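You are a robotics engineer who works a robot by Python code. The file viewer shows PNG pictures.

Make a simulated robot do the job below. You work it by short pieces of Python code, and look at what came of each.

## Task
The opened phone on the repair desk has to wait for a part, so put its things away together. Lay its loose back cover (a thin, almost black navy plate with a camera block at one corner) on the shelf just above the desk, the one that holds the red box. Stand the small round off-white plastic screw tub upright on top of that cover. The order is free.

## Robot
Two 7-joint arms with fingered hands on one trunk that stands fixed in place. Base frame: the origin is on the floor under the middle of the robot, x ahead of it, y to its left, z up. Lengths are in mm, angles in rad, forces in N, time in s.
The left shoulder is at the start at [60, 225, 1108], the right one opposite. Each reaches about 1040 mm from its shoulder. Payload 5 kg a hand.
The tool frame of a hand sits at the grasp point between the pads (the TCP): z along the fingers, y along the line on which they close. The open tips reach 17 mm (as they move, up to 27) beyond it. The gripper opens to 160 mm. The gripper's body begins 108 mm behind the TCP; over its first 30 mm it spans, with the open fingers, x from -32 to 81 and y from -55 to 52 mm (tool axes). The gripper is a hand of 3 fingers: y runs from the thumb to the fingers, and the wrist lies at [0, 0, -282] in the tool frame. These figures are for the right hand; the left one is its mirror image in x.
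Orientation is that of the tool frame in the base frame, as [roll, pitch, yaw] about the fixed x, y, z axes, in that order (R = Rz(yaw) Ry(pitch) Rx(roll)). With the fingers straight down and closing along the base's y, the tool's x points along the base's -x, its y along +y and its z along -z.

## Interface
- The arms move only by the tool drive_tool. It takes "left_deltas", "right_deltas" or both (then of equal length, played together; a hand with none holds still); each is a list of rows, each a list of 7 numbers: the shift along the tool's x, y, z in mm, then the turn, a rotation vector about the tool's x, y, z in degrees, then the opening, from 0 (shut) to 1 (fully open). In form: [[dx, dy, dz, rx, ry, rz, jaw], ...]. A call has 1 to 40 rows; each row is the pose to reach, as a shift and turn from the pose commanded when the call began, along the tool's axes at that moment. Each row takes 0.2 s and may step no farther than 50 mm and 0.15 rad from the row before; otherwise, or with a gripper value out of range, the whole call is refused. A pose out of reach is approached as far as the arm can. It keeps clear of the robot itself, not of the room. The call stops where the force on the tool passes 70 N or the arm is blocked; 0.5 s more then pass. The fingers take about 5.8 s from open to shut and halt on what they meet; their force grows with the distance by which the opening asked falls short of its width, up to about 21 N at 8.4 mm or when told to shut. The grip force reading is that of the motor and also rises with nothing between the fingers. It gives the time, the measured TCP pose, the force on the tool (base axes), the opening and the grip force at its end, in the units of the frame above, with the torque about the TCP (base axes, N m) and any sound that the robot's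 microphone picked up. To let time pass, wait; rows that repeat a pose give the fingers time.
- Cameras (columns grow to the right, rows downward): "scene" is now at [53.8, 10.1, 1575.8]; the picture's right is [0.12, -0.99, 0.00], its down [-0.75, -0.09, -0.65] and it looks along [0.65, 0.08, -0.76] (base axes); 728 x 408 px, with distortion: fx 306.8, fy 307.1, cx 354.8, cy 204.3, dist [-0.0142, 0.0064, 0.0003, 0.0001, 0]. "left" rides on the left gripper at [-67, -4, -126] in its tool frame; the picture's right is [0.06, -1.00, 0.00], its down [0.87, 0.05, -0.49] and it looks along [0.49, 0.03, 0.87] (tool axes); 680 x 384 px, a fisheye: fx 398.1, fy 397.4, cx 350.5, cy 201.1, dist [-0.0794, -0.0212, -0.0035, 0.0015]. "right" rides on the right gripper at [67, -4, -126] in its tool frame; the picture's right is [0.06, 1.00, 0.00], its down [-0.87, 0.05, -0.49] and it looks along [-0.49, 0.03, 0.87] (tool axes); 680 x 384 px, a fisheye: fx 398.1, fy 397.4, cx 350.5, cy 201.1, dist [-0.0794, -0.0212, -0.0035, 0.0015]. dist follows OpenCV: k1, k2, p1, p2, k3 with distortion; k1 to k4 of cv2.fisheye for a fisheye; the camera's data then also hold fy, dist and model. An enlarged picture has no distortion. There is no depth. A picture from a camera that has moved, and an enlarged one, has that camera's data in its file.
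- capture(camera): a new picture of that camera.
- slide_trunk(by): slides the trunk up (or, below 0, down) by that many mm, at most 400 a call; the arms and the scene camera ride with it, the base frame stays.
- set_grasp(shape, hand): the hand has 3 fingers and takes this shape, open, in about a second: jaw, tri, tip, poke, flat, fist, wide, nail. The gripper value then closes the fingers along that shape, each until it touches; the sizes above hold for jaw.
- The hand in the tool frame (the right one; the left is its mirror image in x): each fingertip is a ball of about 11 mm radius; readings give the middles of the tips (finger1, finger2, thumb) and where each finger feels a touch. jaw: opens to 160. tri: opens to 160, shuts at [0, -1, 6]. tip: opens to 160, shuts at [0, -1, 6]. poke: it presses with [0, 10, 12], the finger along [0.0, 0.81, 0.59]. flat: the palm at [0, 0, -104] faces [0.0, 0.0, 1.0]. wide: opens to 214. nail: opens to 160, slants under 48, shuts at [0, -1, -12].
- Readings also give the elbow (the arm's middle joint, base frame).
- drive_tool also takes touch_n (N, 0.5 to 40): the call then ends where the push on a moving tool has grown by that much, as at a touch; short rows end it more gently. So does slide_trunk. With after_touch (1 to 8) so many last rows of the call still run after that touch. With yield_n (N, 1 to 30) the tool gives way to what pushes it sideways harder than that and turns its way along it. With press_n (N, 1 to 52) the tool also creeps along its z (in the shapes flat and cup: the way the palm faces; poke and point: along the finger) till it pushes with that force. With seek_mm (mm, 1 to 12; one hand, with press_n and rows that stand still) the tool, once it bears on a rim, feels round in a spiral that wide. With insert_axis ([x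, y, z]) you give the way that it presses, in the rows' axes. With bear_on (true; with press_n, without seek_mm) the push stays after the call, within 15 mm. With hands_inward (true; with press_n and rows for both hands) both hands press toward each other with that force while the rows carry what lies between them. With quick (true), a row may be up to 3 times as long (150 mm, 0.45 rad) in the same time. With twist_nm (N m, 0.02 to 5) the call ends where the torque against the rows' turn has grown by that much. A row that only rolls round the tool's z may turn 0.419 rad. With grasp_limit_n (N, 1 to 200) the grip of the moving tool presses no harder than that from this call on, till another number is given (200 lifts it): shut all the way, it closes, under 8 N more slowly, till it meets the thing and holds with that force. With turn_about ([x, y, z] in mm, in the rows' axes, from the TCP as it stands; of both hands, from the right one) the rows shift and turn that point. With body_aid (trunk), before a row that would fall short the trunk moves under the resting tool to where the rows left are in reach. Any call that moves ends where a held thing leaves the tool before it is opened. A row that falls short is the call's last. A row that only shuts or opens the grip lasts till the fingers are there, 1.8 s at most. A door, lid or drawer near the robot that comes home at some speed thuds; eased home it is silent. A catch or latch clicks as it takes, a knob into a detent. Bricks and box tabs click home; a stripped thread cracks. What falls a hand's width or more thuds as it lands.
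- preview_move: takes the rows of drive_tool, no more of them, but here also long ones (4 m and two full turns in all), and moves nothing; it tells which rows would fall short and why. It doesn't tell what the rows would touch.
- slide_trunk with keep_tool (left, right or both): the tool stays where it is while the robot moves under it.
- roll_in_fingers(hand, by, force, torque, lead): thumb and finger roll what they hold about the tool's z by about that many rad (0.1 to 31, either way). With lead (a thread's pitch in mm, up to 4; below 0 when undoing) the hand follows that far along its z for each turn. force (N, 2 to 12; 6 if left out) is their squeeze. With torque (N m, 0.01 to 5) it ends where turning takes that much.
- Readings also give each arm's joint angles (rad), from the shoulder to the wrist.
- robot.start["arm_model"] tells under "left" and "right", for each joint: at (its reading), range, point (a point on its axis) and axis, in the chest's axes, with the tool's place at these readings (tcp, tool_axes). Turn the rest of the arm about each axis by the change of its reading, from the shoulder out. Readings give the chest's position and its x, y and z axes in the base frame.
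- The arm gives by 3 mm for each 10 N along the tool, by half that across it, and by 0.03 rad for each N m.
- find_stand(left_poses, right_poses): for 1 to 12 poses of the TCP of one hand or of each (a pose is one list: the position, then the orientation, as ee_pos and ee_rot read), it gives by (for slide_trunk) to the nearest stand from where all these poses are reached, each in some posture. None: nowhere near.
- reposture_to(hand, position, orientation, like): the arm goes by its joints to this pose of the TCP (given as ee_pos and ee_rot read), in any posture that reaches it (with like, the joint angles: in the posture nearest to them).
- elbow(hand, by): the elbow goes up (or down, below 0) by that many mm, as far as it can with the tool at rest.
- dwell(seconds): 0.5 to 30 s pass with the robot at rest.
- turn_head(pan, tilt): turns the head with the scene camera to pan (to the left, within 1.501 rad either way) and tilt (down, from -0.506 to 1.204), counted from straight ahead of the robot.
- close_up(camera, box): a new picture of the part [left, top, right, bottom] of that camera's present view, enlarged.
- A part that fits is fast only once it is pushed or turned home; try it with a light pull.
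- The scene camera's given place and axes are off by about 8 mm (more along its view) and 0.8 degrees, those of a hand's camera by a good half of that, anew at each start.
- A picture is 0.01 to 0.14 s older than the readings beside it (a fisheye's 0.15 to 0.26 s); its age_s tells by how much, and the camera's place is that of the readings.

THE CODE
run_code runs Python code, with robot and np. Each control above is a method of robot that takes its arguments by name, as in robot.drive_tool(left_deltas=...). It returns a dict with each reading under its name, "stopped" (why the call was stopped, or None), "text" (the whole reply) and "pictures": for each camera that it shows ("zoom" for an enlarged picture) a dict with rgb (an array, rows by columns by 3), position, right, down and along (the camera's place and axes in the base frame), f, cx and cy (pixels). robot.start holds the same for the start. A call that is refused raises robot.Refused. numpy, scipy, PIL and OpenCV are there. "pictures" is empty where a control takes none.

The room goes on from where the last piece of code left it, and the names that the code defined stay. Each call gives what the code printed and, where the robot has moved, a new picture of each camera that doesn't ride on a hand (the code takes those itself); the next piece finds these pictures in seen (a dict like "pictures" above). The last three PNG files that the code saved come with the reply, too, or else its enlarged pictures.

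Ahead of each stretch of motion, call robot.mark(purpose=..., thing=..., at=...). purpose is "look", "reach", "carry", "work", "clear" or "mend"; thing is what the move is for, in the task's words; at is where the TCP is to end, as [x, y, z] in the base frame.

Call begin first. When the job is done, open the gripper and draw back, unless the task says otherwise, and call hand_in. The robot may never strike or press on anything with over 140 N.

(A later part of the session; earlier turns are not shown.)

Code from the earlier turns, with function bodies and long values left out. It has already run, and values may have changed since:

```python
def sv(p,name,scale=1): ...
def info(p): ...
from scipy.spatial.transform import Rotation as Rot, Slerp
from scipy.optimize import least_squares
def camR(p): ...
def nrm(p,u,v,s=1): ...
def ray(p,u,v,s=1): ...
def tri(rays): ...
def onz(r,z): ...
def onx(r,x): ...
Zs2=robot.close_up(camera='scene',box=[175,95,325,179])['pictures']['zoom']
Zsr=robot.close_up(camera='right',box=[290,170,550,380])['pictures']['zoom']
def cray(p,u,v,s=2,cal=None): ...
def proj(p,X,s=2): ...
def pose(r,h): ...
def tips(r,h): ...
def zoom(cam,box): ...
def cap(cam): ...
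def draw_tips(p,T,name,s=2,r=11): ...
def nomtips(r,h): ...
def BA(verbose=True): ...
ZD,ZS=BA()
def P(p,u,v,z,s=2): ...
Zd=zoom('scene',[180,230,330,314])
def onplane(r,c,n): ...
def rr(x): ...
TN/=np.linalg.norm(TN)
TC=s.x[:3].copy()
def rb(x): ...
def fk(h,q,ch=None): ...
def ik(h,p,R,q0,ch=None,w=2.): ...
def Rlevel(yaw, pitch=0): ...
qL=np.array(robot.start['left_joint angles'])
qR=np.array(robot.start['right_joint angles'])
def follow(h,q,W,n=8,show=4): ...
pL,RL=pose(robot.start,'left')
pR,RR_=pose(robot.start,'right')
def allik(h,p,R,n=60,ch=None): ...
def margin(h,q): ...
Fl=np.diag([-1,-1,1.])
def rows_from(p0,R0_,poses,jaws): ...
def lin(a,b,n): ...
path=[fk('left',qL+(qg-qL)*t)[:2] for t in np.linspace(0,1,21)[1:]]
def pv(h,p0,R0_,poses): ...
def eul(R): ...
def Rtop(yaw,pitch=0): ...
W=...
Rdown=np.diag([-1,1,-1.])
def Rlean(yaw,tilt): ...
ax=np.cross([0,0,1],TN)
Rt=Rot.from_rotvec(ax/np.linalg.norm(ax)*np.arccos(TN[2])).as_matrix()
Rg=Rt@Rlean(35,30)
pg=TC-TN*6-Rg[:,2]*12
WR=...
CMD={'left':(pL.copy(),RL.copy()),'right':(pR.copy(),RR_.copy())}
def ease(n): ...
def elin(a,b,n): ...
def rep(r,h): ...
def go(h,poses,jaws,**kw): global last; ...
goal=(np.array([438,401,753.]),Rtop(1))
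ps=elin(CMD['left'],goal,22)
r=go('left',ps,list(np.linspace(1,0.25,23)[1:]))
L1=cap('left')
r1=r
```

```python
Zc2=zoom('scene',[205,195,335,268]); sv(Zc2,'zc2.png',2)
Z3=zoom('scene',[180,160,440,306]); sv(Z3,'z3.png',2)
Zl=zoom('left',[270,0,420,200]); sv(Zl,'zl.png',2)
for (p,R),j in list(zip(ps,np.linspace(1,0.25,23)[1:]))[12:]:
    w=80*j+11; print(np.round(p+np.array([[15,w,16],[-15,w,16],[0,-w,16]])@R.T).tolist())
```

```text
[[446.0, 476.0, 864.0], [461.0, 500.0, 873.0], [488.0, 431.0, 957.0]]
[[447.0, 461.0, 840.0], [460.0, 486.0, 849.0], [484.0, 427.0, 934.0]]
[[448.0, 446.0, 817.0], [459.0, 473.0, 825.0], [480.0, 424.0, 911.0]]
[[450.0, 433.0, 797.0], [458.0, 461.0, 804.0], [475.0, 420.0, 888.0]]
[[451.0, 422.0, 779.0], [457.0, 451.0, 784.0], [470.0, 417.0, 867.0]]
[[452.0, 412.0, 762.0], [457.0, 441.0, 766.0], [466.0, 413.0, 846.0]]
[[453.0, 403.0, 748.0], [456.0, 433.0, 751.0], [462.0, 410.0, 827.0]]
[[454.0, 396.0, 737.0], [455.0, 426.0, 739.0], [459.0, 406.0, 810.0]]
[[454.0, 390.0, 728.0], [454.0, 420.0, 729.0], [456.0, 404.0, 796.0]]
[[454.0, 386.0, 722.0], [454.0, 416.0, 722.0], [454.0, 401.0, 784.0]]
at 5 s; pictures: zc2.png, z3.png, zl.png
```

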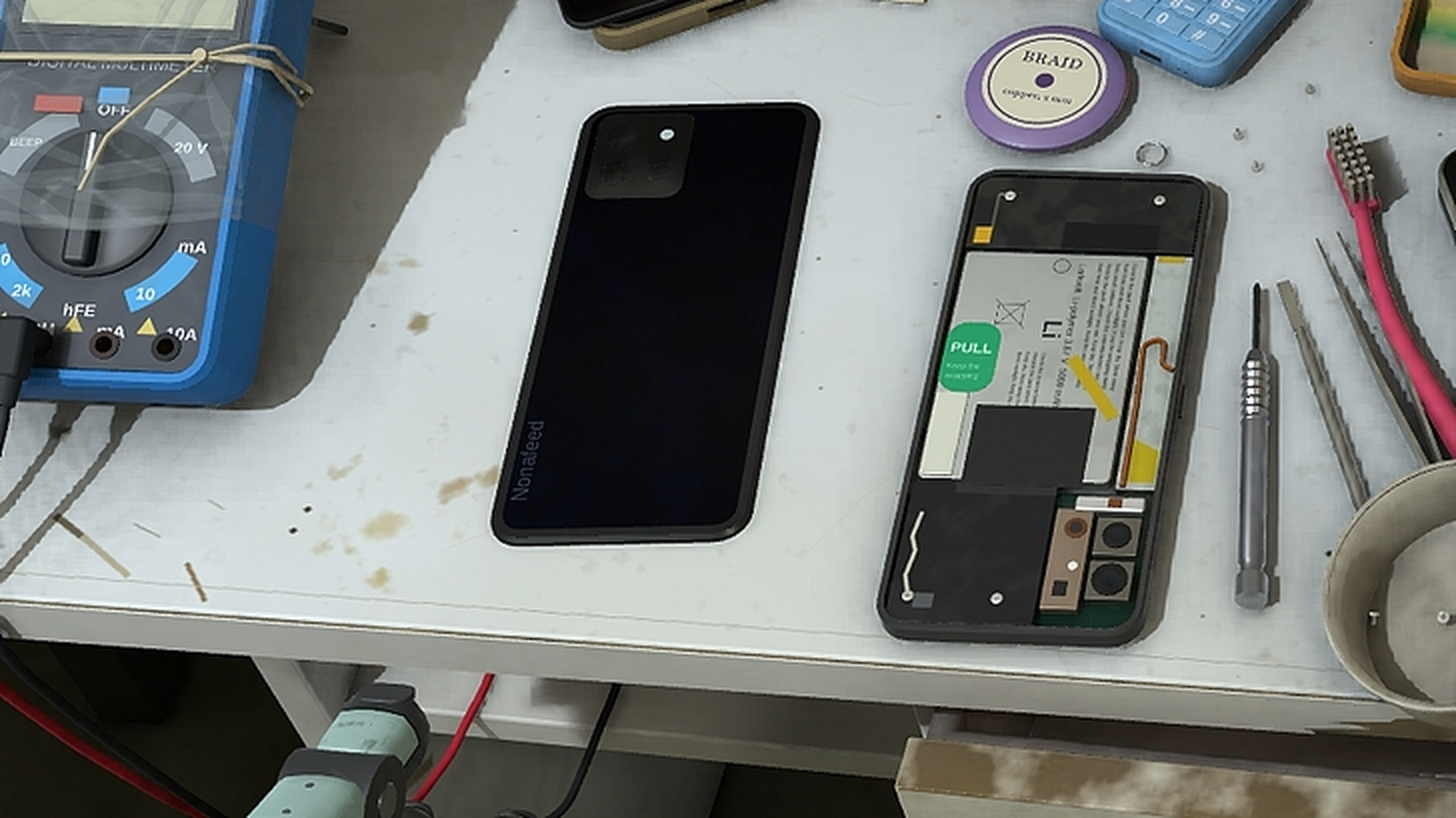

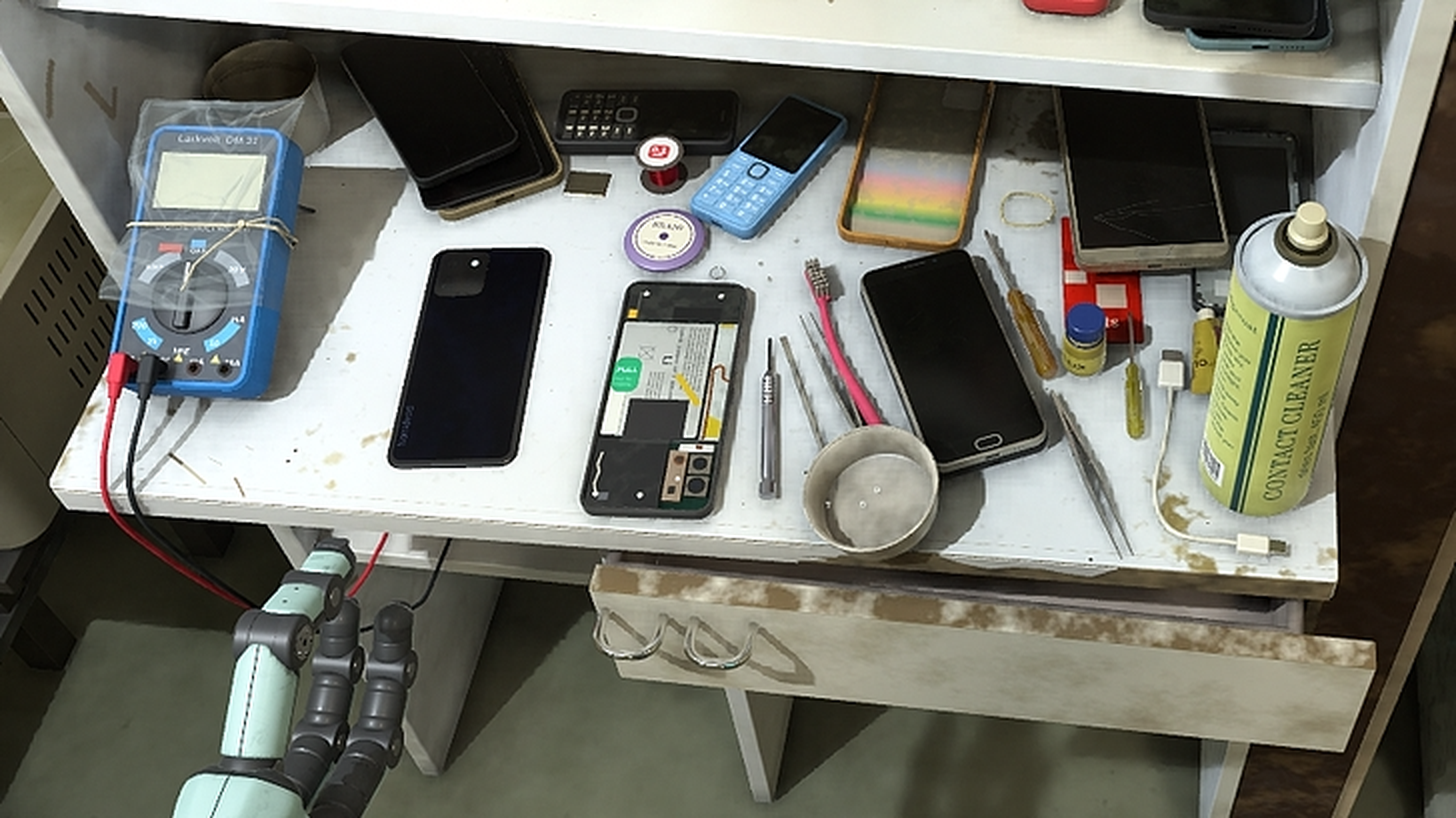

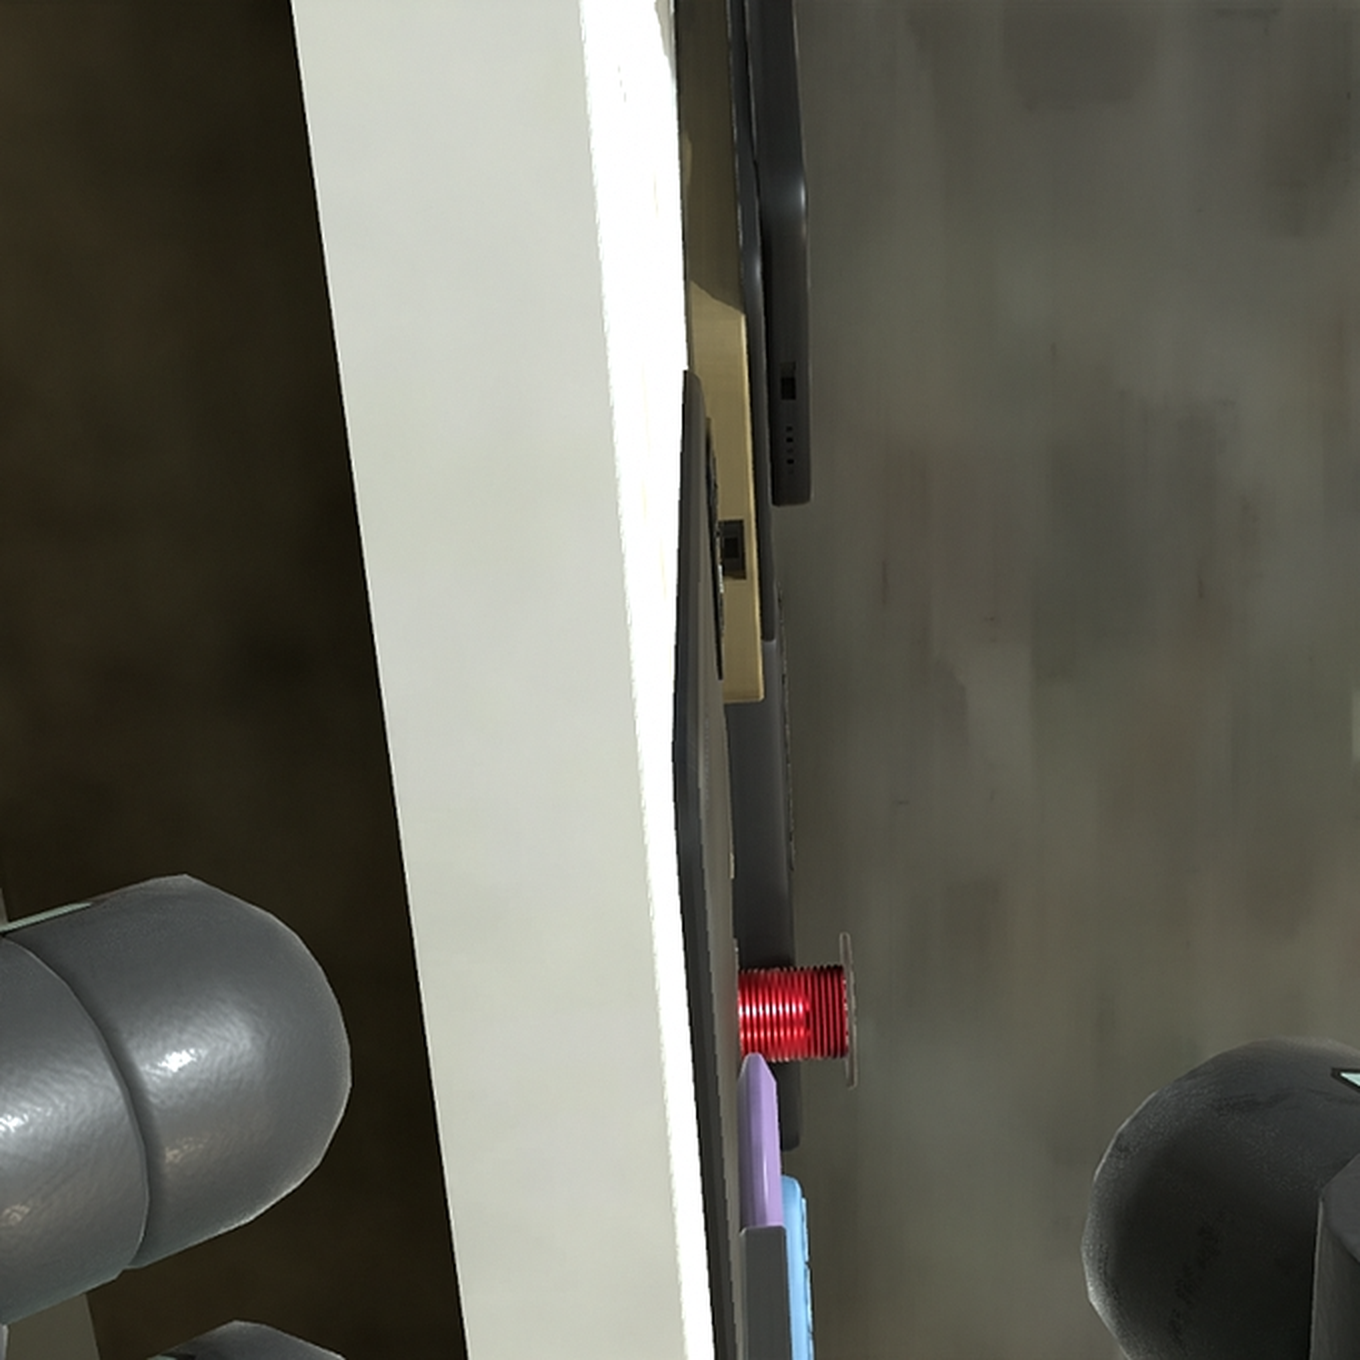

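```python
def fitcover(obs,x0):
    # obs: list of (pic,u,v,z) outline points; rounded rectangle 162x75
    pts=np.array([P(p,u,v,z)[:2] for p,u,v,z in obs])
    def f(x):
        c,s_=np.cos(x[2]),np.sin(x[2]); l=(pts-x[:2])@np.array([[c,-s_],[s_,c]])
        q=np.abs(l)-np.array([81-9,37.5-9]); return np.linalg.norm(np.maximum(q,0),axis=1)+np.minimum(q.max(1),0)-9
    r=least_squares(f,[x0[0],x0[1],np.radians(x0[2])]); print('cover',r.x[:2],np.degrees(r.x[2]).round(1),r.fun); return np.array([*r.x[:2],np.degrees(r.x[2])])
CV=fitcover([(Zc2,520,546,ZD),(Zc2,720,542,ZD),(Zc2,754,510,ZD),(Zc2,820,130,ZD),(Zc2,795,101,ZD+2.5),(Zc2,610,105,ZD+2.5),(Zc2,579,130,ZD+2),(Zc2,492,515,ZD+2)],[610,380,8])
print('check dotA',P(Zc2,308,509,ZD),'flash',P(Zc2,667,134,ZD+4))
def onedge(r,x0=495.,y0=415.,sl=-0.0275):
    return onplane(r,np.array([x0,y0,0]),np.array([1,-sl,0]))
print('top',onedge(cray(Zl,579,0)),onedge(cray(Zl,681,1359)),'bottom',onedge(cray(Zl,291,0)),onedge(cray(Zl,468,1359)))
print('cam',cray(Zl,0,0)[0])
print('cover corner',onx(cray(Zl,673,760),528),onx(cray(Zl,688,760),528),onx(cray(Zl,706,760),531))
print('spool',tri([cray(Zl,851,1010),cray(Z3,659,152),cray(Zsr,909,272)]))
Zl2=zoom('left',[480,0,600,200]); sv(Zl2,'zl2.png',2)
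draw_tips(L1,tips(r1,'left'),'c1.png'); draw_tips(Z3,tips(r1,'left'),'c2.png')
```

```text
cover [609.37 383.96] 8.1 [ 0.03  0.29 -0.28  0.01  0.16  0.17  0.05 -0.31]
check dotA [530.48 465.12 748.85] flash [674.94 402.29 752.85]
top [493.42 472.38 748.3 ] [496.32 367.18 748.49] bottom [493.39 473.45 728.97] [496.29 368.25 729.46]
cam [310.99 465.53 757.29]
cover corner [528.   412.82 750.18] [528.   412.75 751.56] [531.   411.92 753.16]
spool (array([761.91, 302.65, 774.39]), array([1.38, 0.43, 0.96]))
at 5 s; pictures: zl2.png, c1.png, c2.png
```

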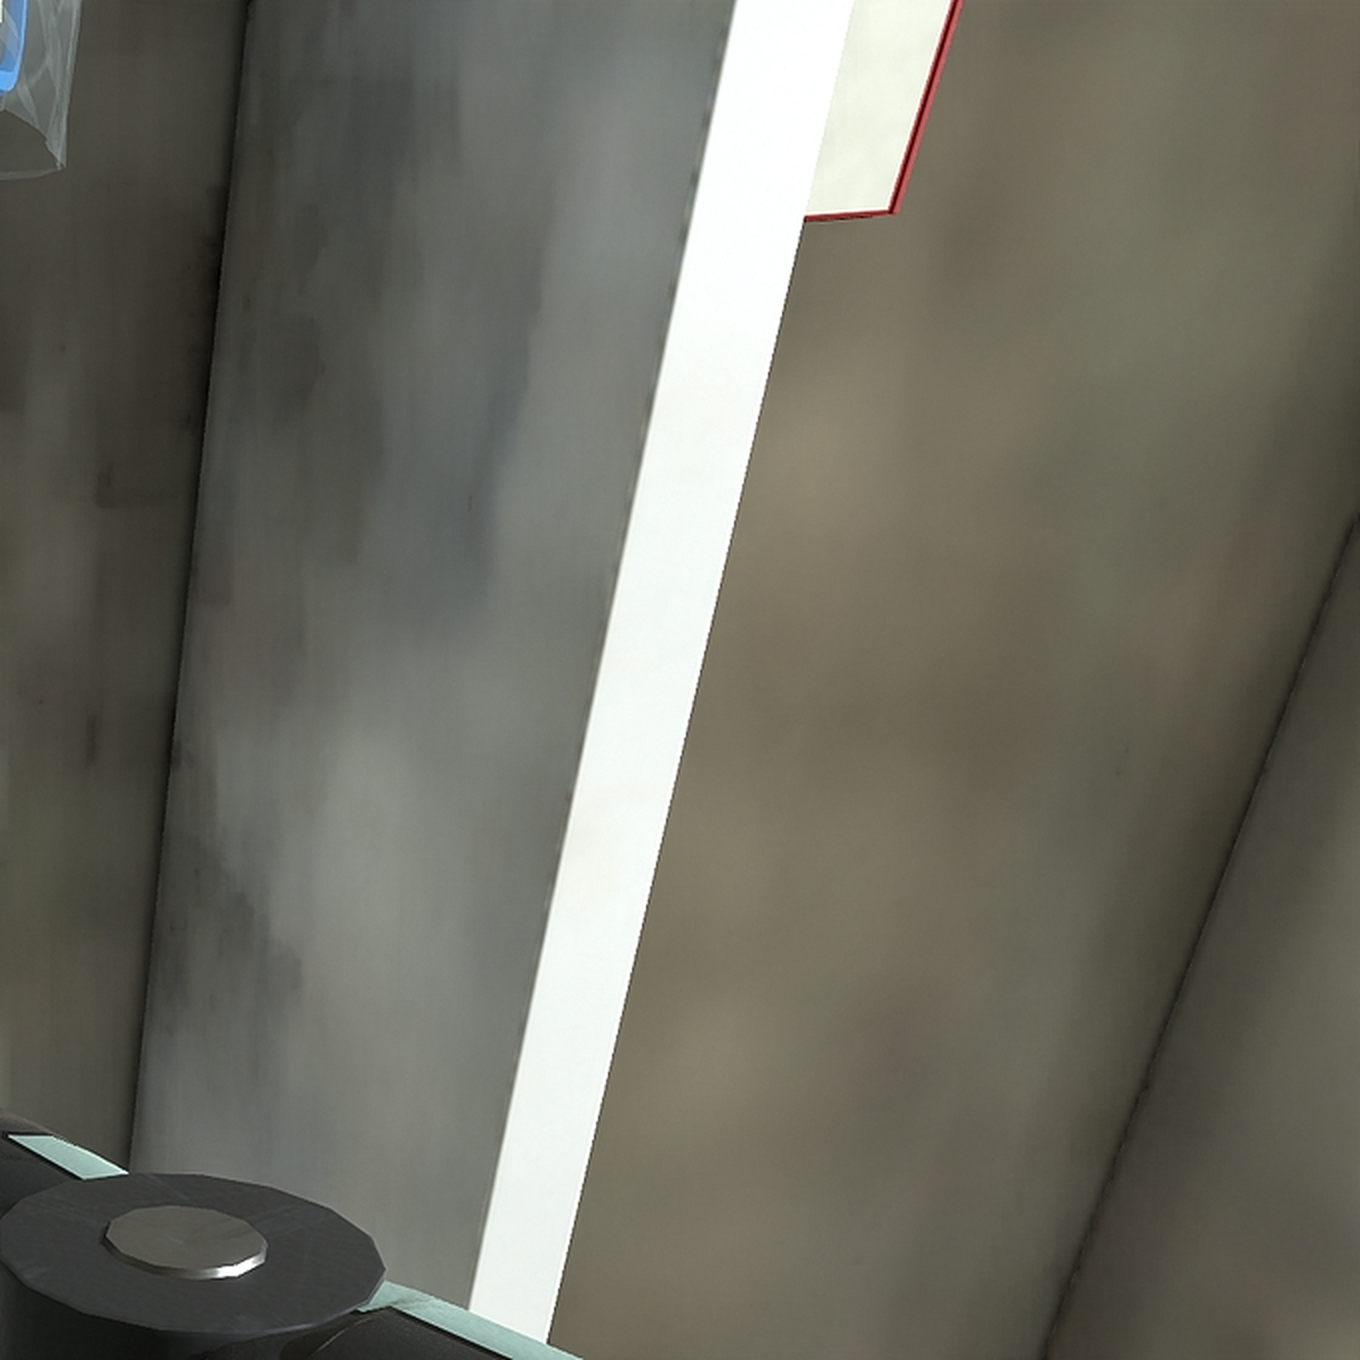

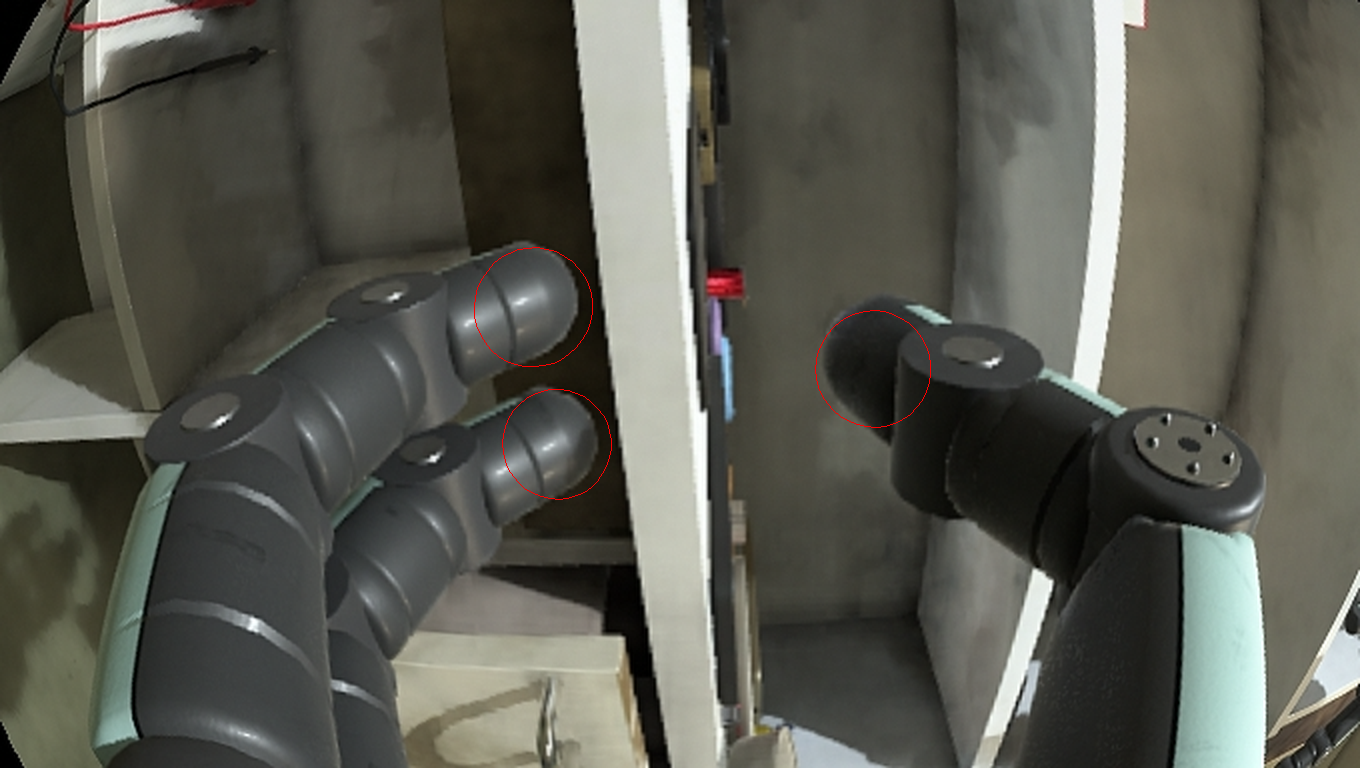

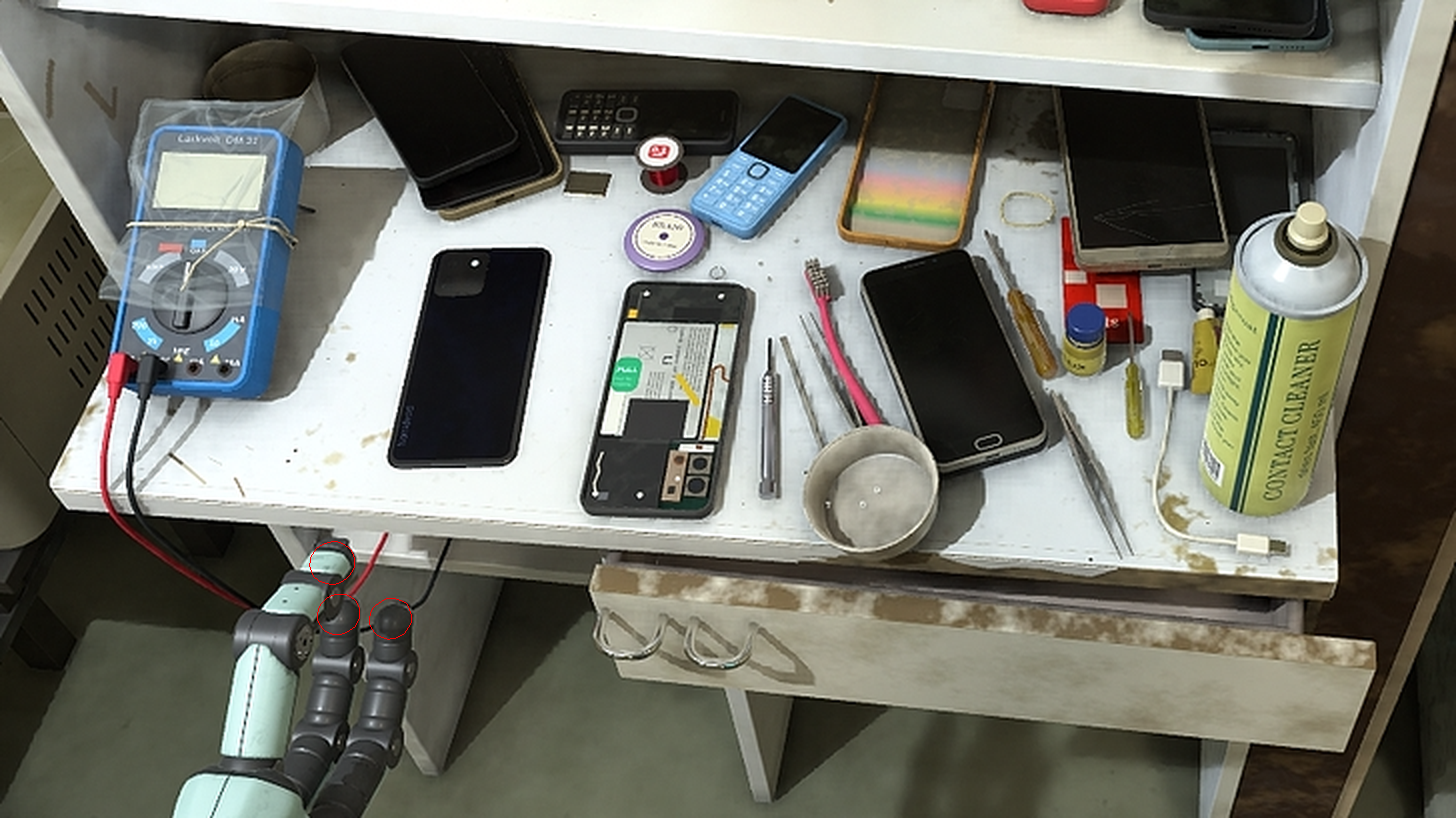

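```python
print('lower board corner',tri([cray(L1,70,110),cray(Zd,728,370)]))
for u,v in ((100,50),(125,250),(155,400)): print('board edge @x', [np.round(onx(cray(L1,u,v),x)) for x in (520,560,600)])
print('scene board edge',[np.round(onx(cray(Zd,700,288),x)) for x in (520,560,600)])
print('drawer side',tri([cray(L1,622,636),cray(Zd,1030,302)]),tri([cray(L1,622,636),cray(Zd,1019,345)]))
print('red box corner',tri([cray(Zl2,897,213),cray(Zs2,490,352)]))
print('shelf edge from left cam', onx(cray(Zl2,852,0),669),onx(cray(Zl2,549,1335),670),onx(cray(Zl2,735,0),669),onx(cray(Zl2,470,1300),670))
def cvpt(CV,l,w): 
    a=np.radians(CV[2]); return np.array([CV[0]+l*np.cos(a)-w*np.sin(a),CV[1]+l*np.sin(a)+w*np.cos(a)])
tp=cvpt(CV,-81+40,-10); print('thumb point',tp)
A=(np.array([475,380,738.]),Rtop(1)); B=(np.array([tp[0]-4.6,tp[1],737.]),Rtop(1))
ps=lin(CMD['left'],A,2)+lin(A,B,3)+[(B[0]+[0,0,-7],B[1]),(B[0]+[-58,0,-7],B[1]),(np.array([476,365,752.]),B[1])]
print(pv('left',*CMD['left'],ps))
```

```text
lower board corner (array([599.6 , 497.24, 432.11]), array([2.89, 2.89]))
board edge @x [array([520., 507., 546.]), array([560., 515., 506.]), array([600., 523., 466.])]
board edge @x [array([520., 427., 549.]), array([560., 419., 510.]), array([600., 412., 470.])]
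board edge @x [array([520., 366., 544.]), array([560., 347., 503.]), array([600., 328., 462.])]
scene board edge [array([520., 422., 653.]), array([560., 456., 576.]), array([600., 490., 499.])]
drawer side (array([492.37, 283.4 , 721.11]), array([0.82, 0.82])) (array([482.15, 287.17, 719.74]), array([6.13, 6.13]))
red box corner (array([ 733.36,  477.84, 1026.19]), array([1.58, 1.58]))
shelf edge from left cam [669.   506.67 970.34] [670.   268.13 972.64] [669.   507.69 951.86] [670.   277.76 953.68]
thumb point [570.18 368.31]
every row is in reach
at 5 s; pictures: scene
```

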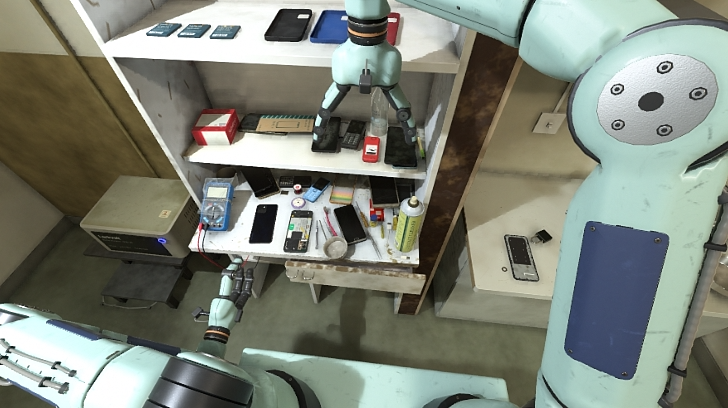

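```python
from scipy.interpolate import PchipInterpolator
def spline(W,ns):
    # W: poses incl. the start; ns: rows per leg; smooth, no overshoot
    ts=np.concatenate([[0],np.cumsum(ns)]).astype(float); R0_=W[0][1]
    Y=np.array([np.concatenate([np.array(p,float),Rot.from_matrix(R@R0_.T).as_rotvec()]) for p,R in W])
    f=PchipInterpolator(np.concatenate([[-1],ts,[ts[-1]+1]]),np.vstack([Y[0],Y,Y[-1]]))
    out=[(y[:3],Rot.from_rotvec(y[3:]).as_matrix()@R0_) for y in f(np.arange(1,ts[-1]+1))]
    al=[W[0]]+out
    print('rows',len(out),'max step',max(np.linalg.norm(b[0]-a[0]) for a,b in zip(al,al[1:])).round(1),max(Rot.from_matrix(b[1]@a[1].T).magnitude() for a,b in zip(al,al[1:])))
    return out
robot.mark(purpose='reach',thing='back cover',at=[float(B[0][0]),float(B[0][1]),731])
r=go('left',spline([CMD['left'],(np.array([470,386,738.5]),Rtop(1)),B],[3,5]),0.25)
Zl=zoom('left',[250,60,470,260]); sv(Zl,'zl.png',1.5)
Zc3=zoom('scene',[205,195,335,268]); sv(Zc3,'zc3.png',2)
```

```text
rows 8 max step 25.4 1.5904870895655137e-16
t 8.0 stopped stopped in row 8 (left hand): the force on the tool passed its limit at 76 N (the readings are from after the stop); the commanded pose is now the measured one
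   left_ee_pos: [512.3, 375.0, 729.8]
   left_ee_rot: [-1.632, -0.001, -1.559]
   left_wrist_force: [-8.6, -0.5, 3.5]
   left_moment: [-0.02, 0.27, -0.08]
   left_grip_width: 43.8
   left_finger_force: 0.1
   left_shape: jaw
   left_fingertips: [[-15.1, 36.5, 8.4], [14.6, 35.9, 8.8], [0.3, -32.5, 4.3]]
   left_touch: [[-8.7, 36.0, 19.9], [20.1, 36.5, 20.2], -]
   left_joint angles: [1.215, 1.356, 0.195, 2.162, 1.485, 1.831, -1.344]
   left_elbow: [208.7, 589.6, 1026.2]
   left joints allow a turn about the tool's z of: [1.571, -4.363]
   trunk travel left (down, up): [-496.0, 94.0]
   chest position: [-0.0, -0.8, 1108.3]
   stops so far: 1, the hardest at 76 N
   stopped in row 8 (left hand): the force on the tool passed its limit at 76 N (the readings are from after the stop); the commanded pose is now the measured one
   err [-53.28   6.69  -7.2 ] [-0.11  3.51 -0.33]
at 8 s; hardest force stop 76 N; pictures: scene, zl.png, zc3.png
```

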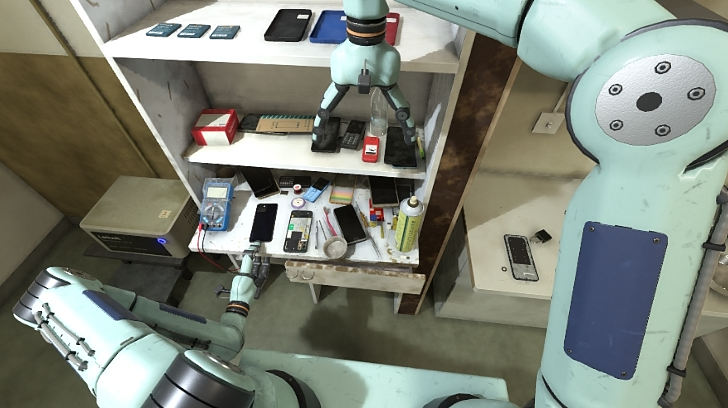

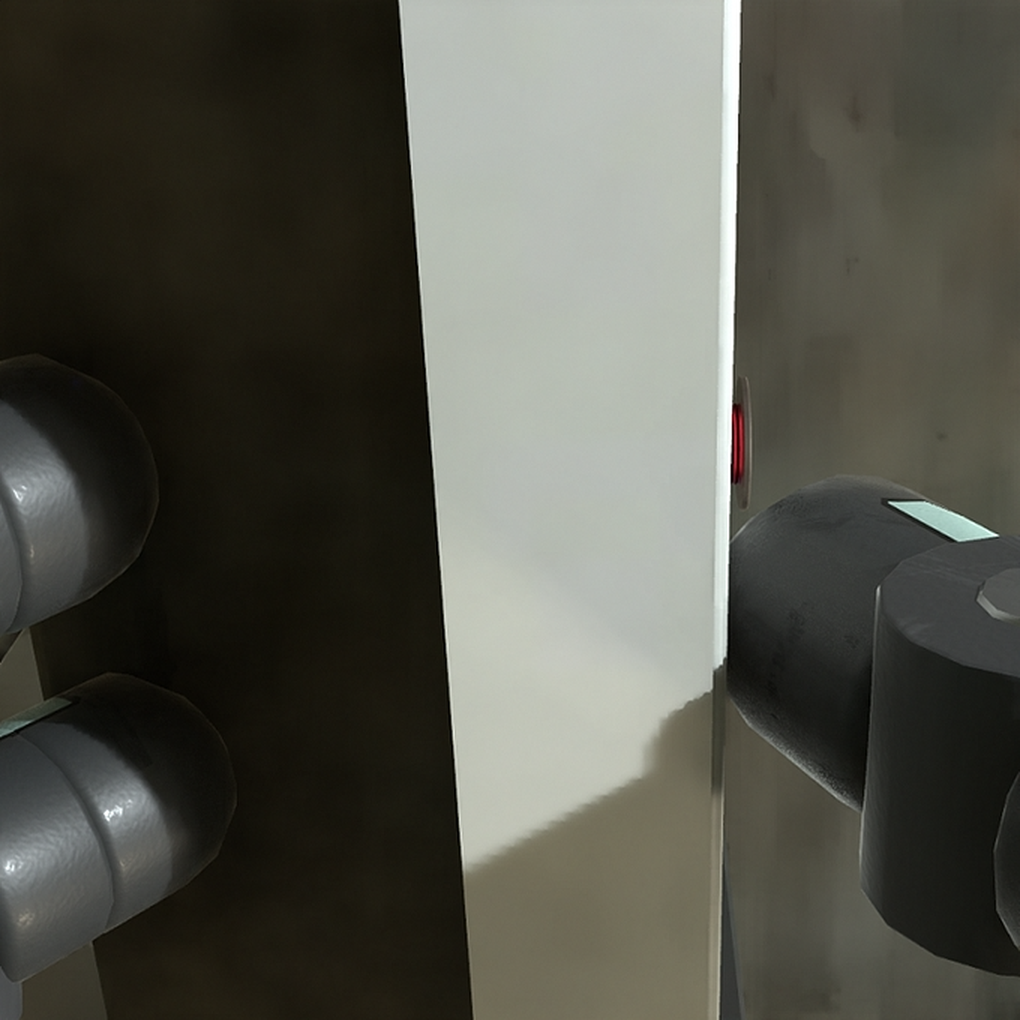

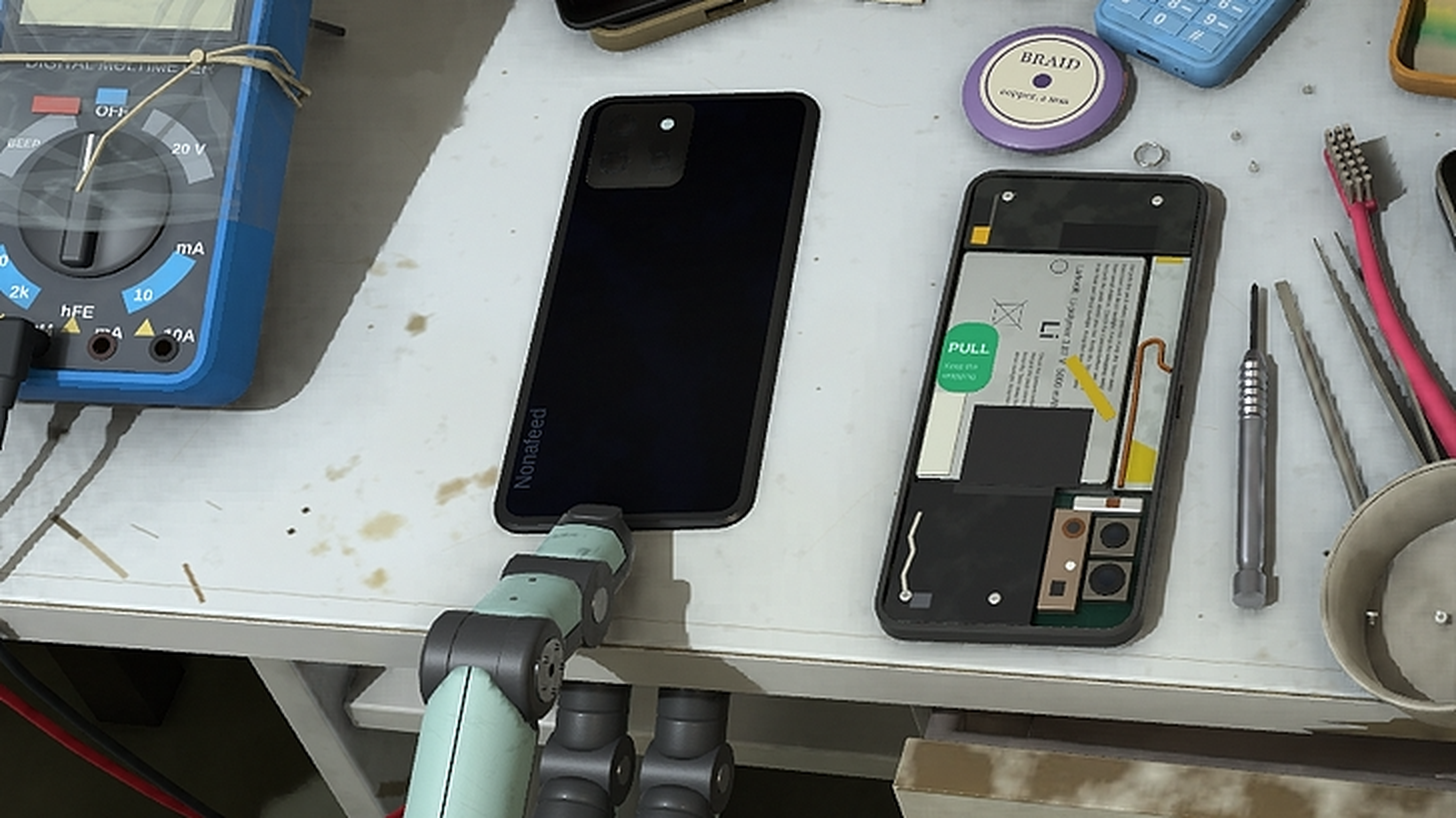

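```python
p,R=pose(last,'left'); print('contacts',p+np.array([[-8.7,36,19.9],[20.1,36.5,20.2]])@R.T, 'rail bottom',onx(cray(L1,455,120),530))
print('dotA',P(Zc3,306,510,ZD))
CV=fitcover([(Zc3,525,533,ZD),(Zc3,720,528,ZD),(Zc3,756,497,ZD),(Zc3,820,120,ZD),(Zc3,795,92,ZD+2.5),(Zc3,612,95,ZD+2.5),(Zc3,580,120,ZD+2),(Zc3,495,503,ZD+2)],[610,380,8])
tp=cvpt(CV,-81+32,-6); print('thumb point',tp)
def bythumb(T,R,w): return (np.array(T,float)-R@np.array([0,-(w/2+12),4.8]),R)
ws=[42,47,52,57,62,67,72,77,82,87,92,92]
th=[3.5,4,6,9,12,15.5,19,22.5,25.5,28,29.5,30]
fx=[511,503,500,500,500,500,500,500,500,501,502,503]
tz=[765,770,773,775,776,776,776,775,774,773,771.5,770]
ty=np.linspace(375,tp[1],12)
ps=[]
for w,t,f,z,y in zip(ws,th,fx,tz,ty):
    Rr=Rtop(1,t); T=[f+(w+23)*np.sin(np.radians(t))-1,y,z]; ps.append(bythumb(T,Rr,w))
    print(np.round(T),np.round(ps[-1][0]),np.round(ps[-1][0]+Rr@[0,w/2+11,6]))
end=bythumb([tp[0],tp[1],762],Rtop(1,30),92)
print(pv('left',*CMD['left'],ps+[end]+lin(end,(end[0]+[-62,0,0],end[1]),3)+lin((end[0]+[-62,0,0],end[1]),([474,362,752],Rtop(1)),5)))
```

```text
contacts [[529.86 383.87 692.64]
 [530.47 355.08 692.15]] rail bottom [530.   443.6  685.73]
dotA [530.48 464.99 748.85]
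cover [613.89 384.13] 8.2 [-0.12 -0.09 -0.29 -0.06 -0.39  0.17  0.03 -0.41]
thumb point [566.24 371.21]
[514. 375. 765.] [507. 375. 732.] [511. 375. 700.]
[507. 375. 770.] [500. 375. 735.] [503. 375. 700.]
[507. 374. 773.] [498. 374. 736.] [500. 374. 698.]
[512. 374. 775.] [500. 374. 736.] [500. 374. 696.]
[517. 374. 776.] [503. 373. 735.] [500. 373. 693.]
[523. 373. 776.] [506. 373. 733.] [500. 373. 689.]
[530. 373. 776.] [510. 373. 732.] [500. 372. 686.]
[537. 373. 775.] [514. 372. 730.] [500. 372. 682.]
[544. 372. 774.] [517. 372. 728.] [500. 371. 679.]
[552. 372. 773.] [521. 371. 726.] [501. 371. 675.]
[558. 372. 772.] [525. 371. 723.] [502. 371. 671.]
[560. 371. 770.] [526. 371. 722.] [503. 370. 670.]
every row is in reach
at 8 s; pictures: scene
```

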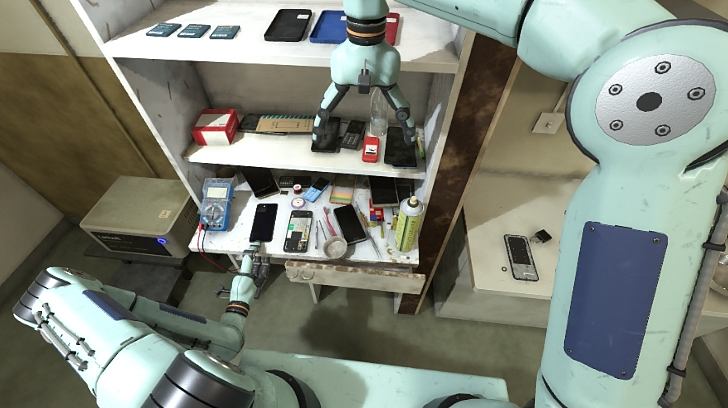

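```python
fx=[511,503,500,500,500,500,500,501,502,504,507,509]
tz=[765,770,773,775,776,776,776,776,775,774,772.5,771]
ps=[]
for w,t,f,z,y in zip(ws,th,fx,tz,ty):
    ps.append(bythumb([f+(w+23)*np.sin(np.radians(t))-1,y,z],Rtop(1,t),w))
robot.mark(purpose='mend',thing='back cover',at=[float(v) for v in end[0]])
r=go('left',ps,[w/160 for w in ws])
print(tips(r,'left'))
if not r['stopped']:
    c=CMD['left']
    r=go('left',lin(c,(c[0]+[0,0,-10.5],c[1]),7),92/160,touch_n=2.5)
    print(tips(r,'left'))
L2=cap('left'); sv(L2,'l2.png',2)
Zc3=zoom('scene',[205,195,335,268]); sv(Zc3,'zc3.png',2)
```

```text
t 10.8 stopped None
   left_ee_pos: [534.6, 372.2, 723.3]
   left_ee_rot: [-2.084, 0.001, -1.552]
   left_wrist_force: [0.2, 0.0, 0.0]
   left_moment: [0.01, 0.02, 0.01]
   left_grip_width: 90.0
   left_finger_force: 0.0
   left_shape: jaw
   left_fingertips: [[-14.7, 56.5, 5.8], [14.6, 56.4, 5.6], [0.0, -57.3, 5.0]]
   left_joint angles: [0.902, 1.049, 0.143, 2.354, 2.206, 1.484, -1.086]
   left_elbow: [291.1, 548.1, 1166.2]
   left joints allow a turn about the tool's z of: [3.316, -5.411]
   trunk travel left (down, up): [-496.0, 94.0]
   chest position: [0.6, -0.7, 1108.3]
   stops so far: 1, the hardest at 76 N
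   err [2.25 1.56 0.13] [ 0.07 -0.59  0.08]
[[511.64 386.52 671.25]
 [512.07 357.23 671.4 ]
 [567.08 372.76 770.76]]
t 13.0 stopped stopped in row 7 (left hand): the force on the tool changed by as much as was asked; the commanded pose now lies on the row's line, as far along as the tool got
   left_ee_pos: [533.1, 371.9, 714.5]
   left_ee_rot: [-2.081, -0.001, -1.552]
   left_wrist_force: [-0.2, -0.5, 1.8]
   left_moment: [0.01, -0.1, -0.01]
   left_grip_width: 92.5
   left_finger_force: 0.1
   left_shape: jaw
   left_fingertips: [[-14.7, 56.5, 5.8], [14.6, 56.4, 5.6], [-0.2, -58.5, 4.6]]
   left_touch: [-, -, [0.3, -49.7, 10.1]]
   left_joint angles: [0.906, 1.075, 0.134, 2.334, 2.19, 1.492, -1.089]
   left_elbow: [292.0, 551.7, 1154.8]
   left joints allow a turn about the tool's z of: [3.316, -5.411]
   trunk travel left (down, up): [-496.0, 94.0]
   chest position: [0.3, -0.7, 1108.3]
   stops so far: 1, the hardest at 76 N
   stopped in row 7 (left hand): the force on the tool changed by as much as was asked; the commanded pose now lies on the row's line, as far along as the tool got
   err [0.75 1.26 1.83] [-0.04 -0.77  0.08]
[[510.3  386.12 662.35]
 [510.72 356.82 662.56]
 [565.67 372.76 763.3 ]]
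at 13 s; pictures: scene, l2.png, zc3.png
```

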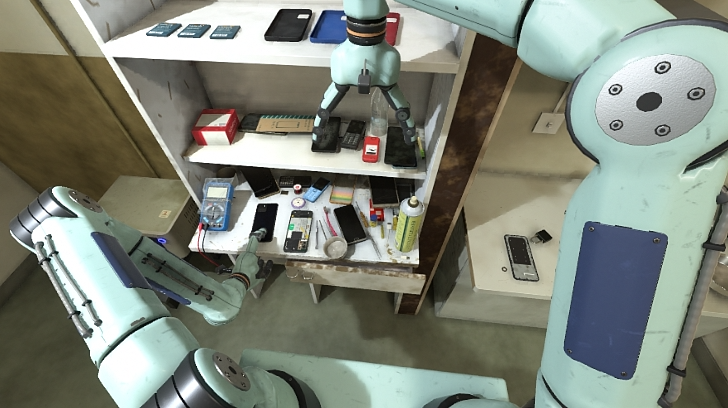

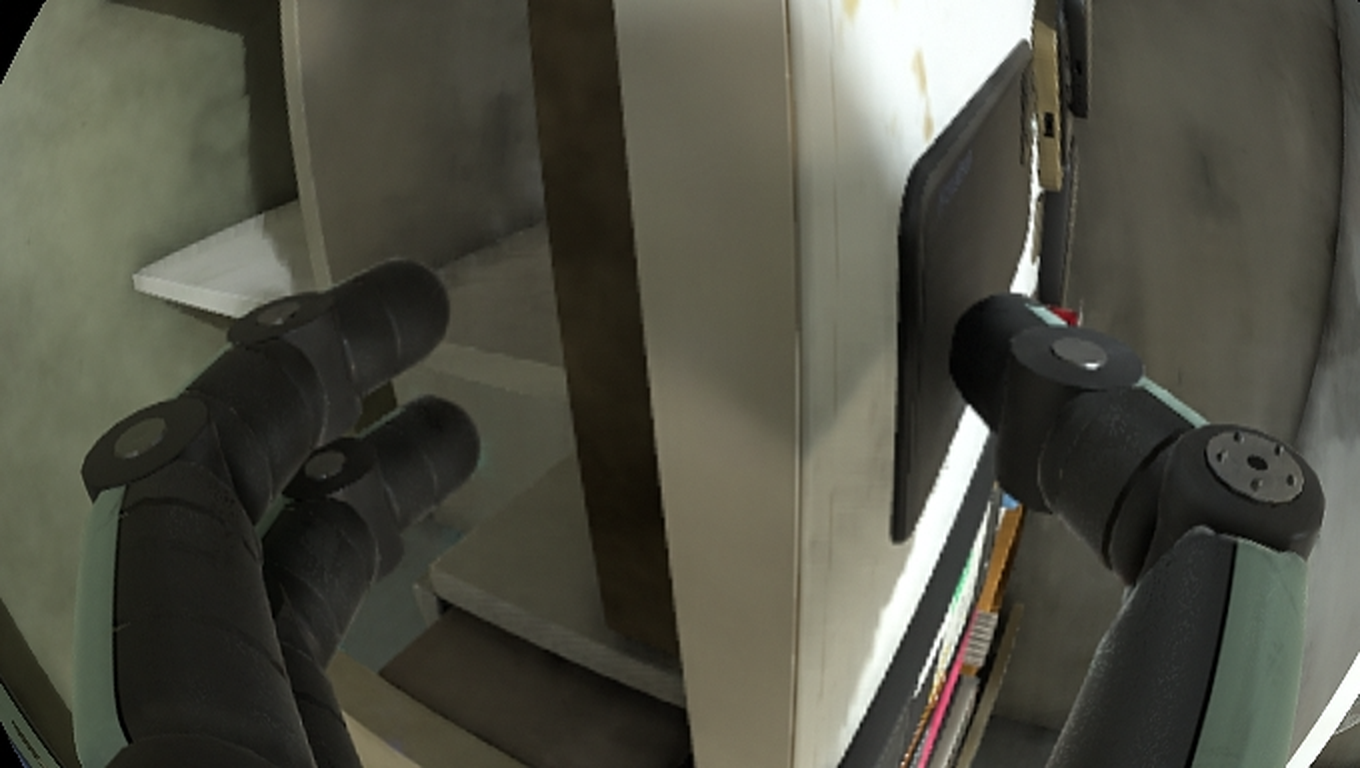

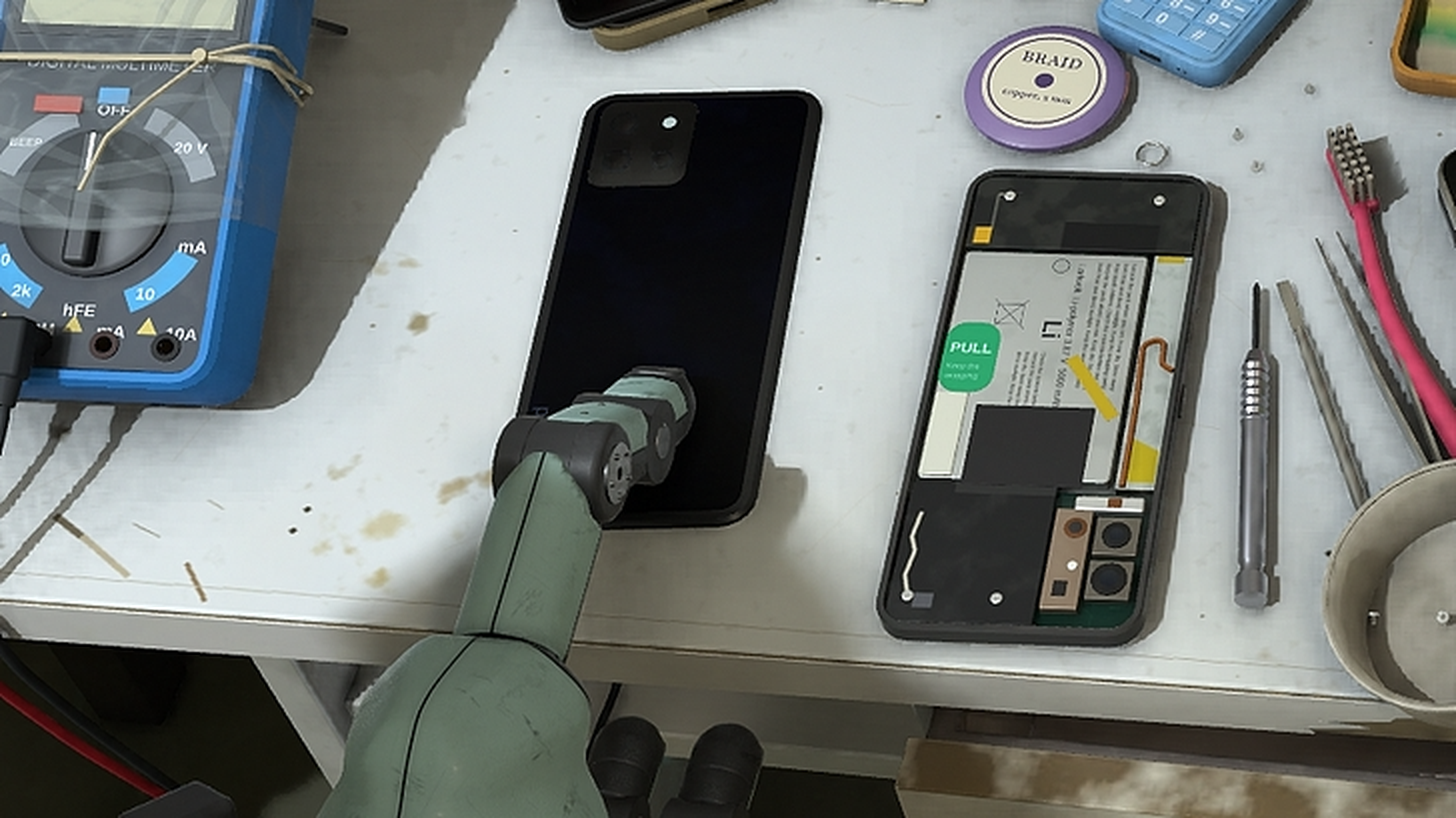

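```python
CMD['left']=(np.array([c[0][0],c[0][1],714.3]),c[1])
c=CMD['left']; g=(c[0]+[-62,2,0],c[1])
robot.mark(purpose='work',thing='back cover',at=[float(v) for v in g[0]])
r=go('left',elin(c,g,9),92/160,press_n=3,insert_axis=[float(v) for v in c[1].T@[0,0,-1]])
print(tips(r,'left'))
L2=cap('left'); sv(L2,'l2.png',2)
Zc3=zoom('scene',[205,200,335,273]); sv(Zc3,'zc3.png',2)
```

```text
t 15.3 stopped None
   left_ee_pos: [472.2, 373.5, 714.5]
   left_ee_rot: [-2.081, -0.001, -1.552]
   left_wrist_force: [1.8, 0.7, 3.9]
   left_moment: [0.02, -0.06, 0.0]
   left_grip_width: 91.7
   left_finger_force: 0.1
   left_shape: jaw
   left_fingertips: [[-14.7, 56.5, 5.8], [14.6, 56.4, 5.6], [-0.3, -58.0, 5.5]]
   left_touch: [-, -, [0.6, -49.5, 10.6]]
   left_joint angles: [1.004, 1.091, 0.07, 2.435, 2.012, 1.62, -1.192]
   left_elbow: [264.4, 572.4, 1144.9]
   left joints allow a turn about the tool's z of: [2.967, -5.411]
   trunk travel left (down, up): [-496.0, 94.0]
   chest position: [0.4, -0.7, 1108.3]
   stops so far: 1, the hardest at 76 N
   err [1.85 0.86 0.2 ] [-0.04 -0.77  0.08]
[[449.4  387.72 662.35]
 [449.82 358.42 662.56]
 [505.31 374.47 762.43]]
at 15 s; pictures: scene, l2.png, zc3.png
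```

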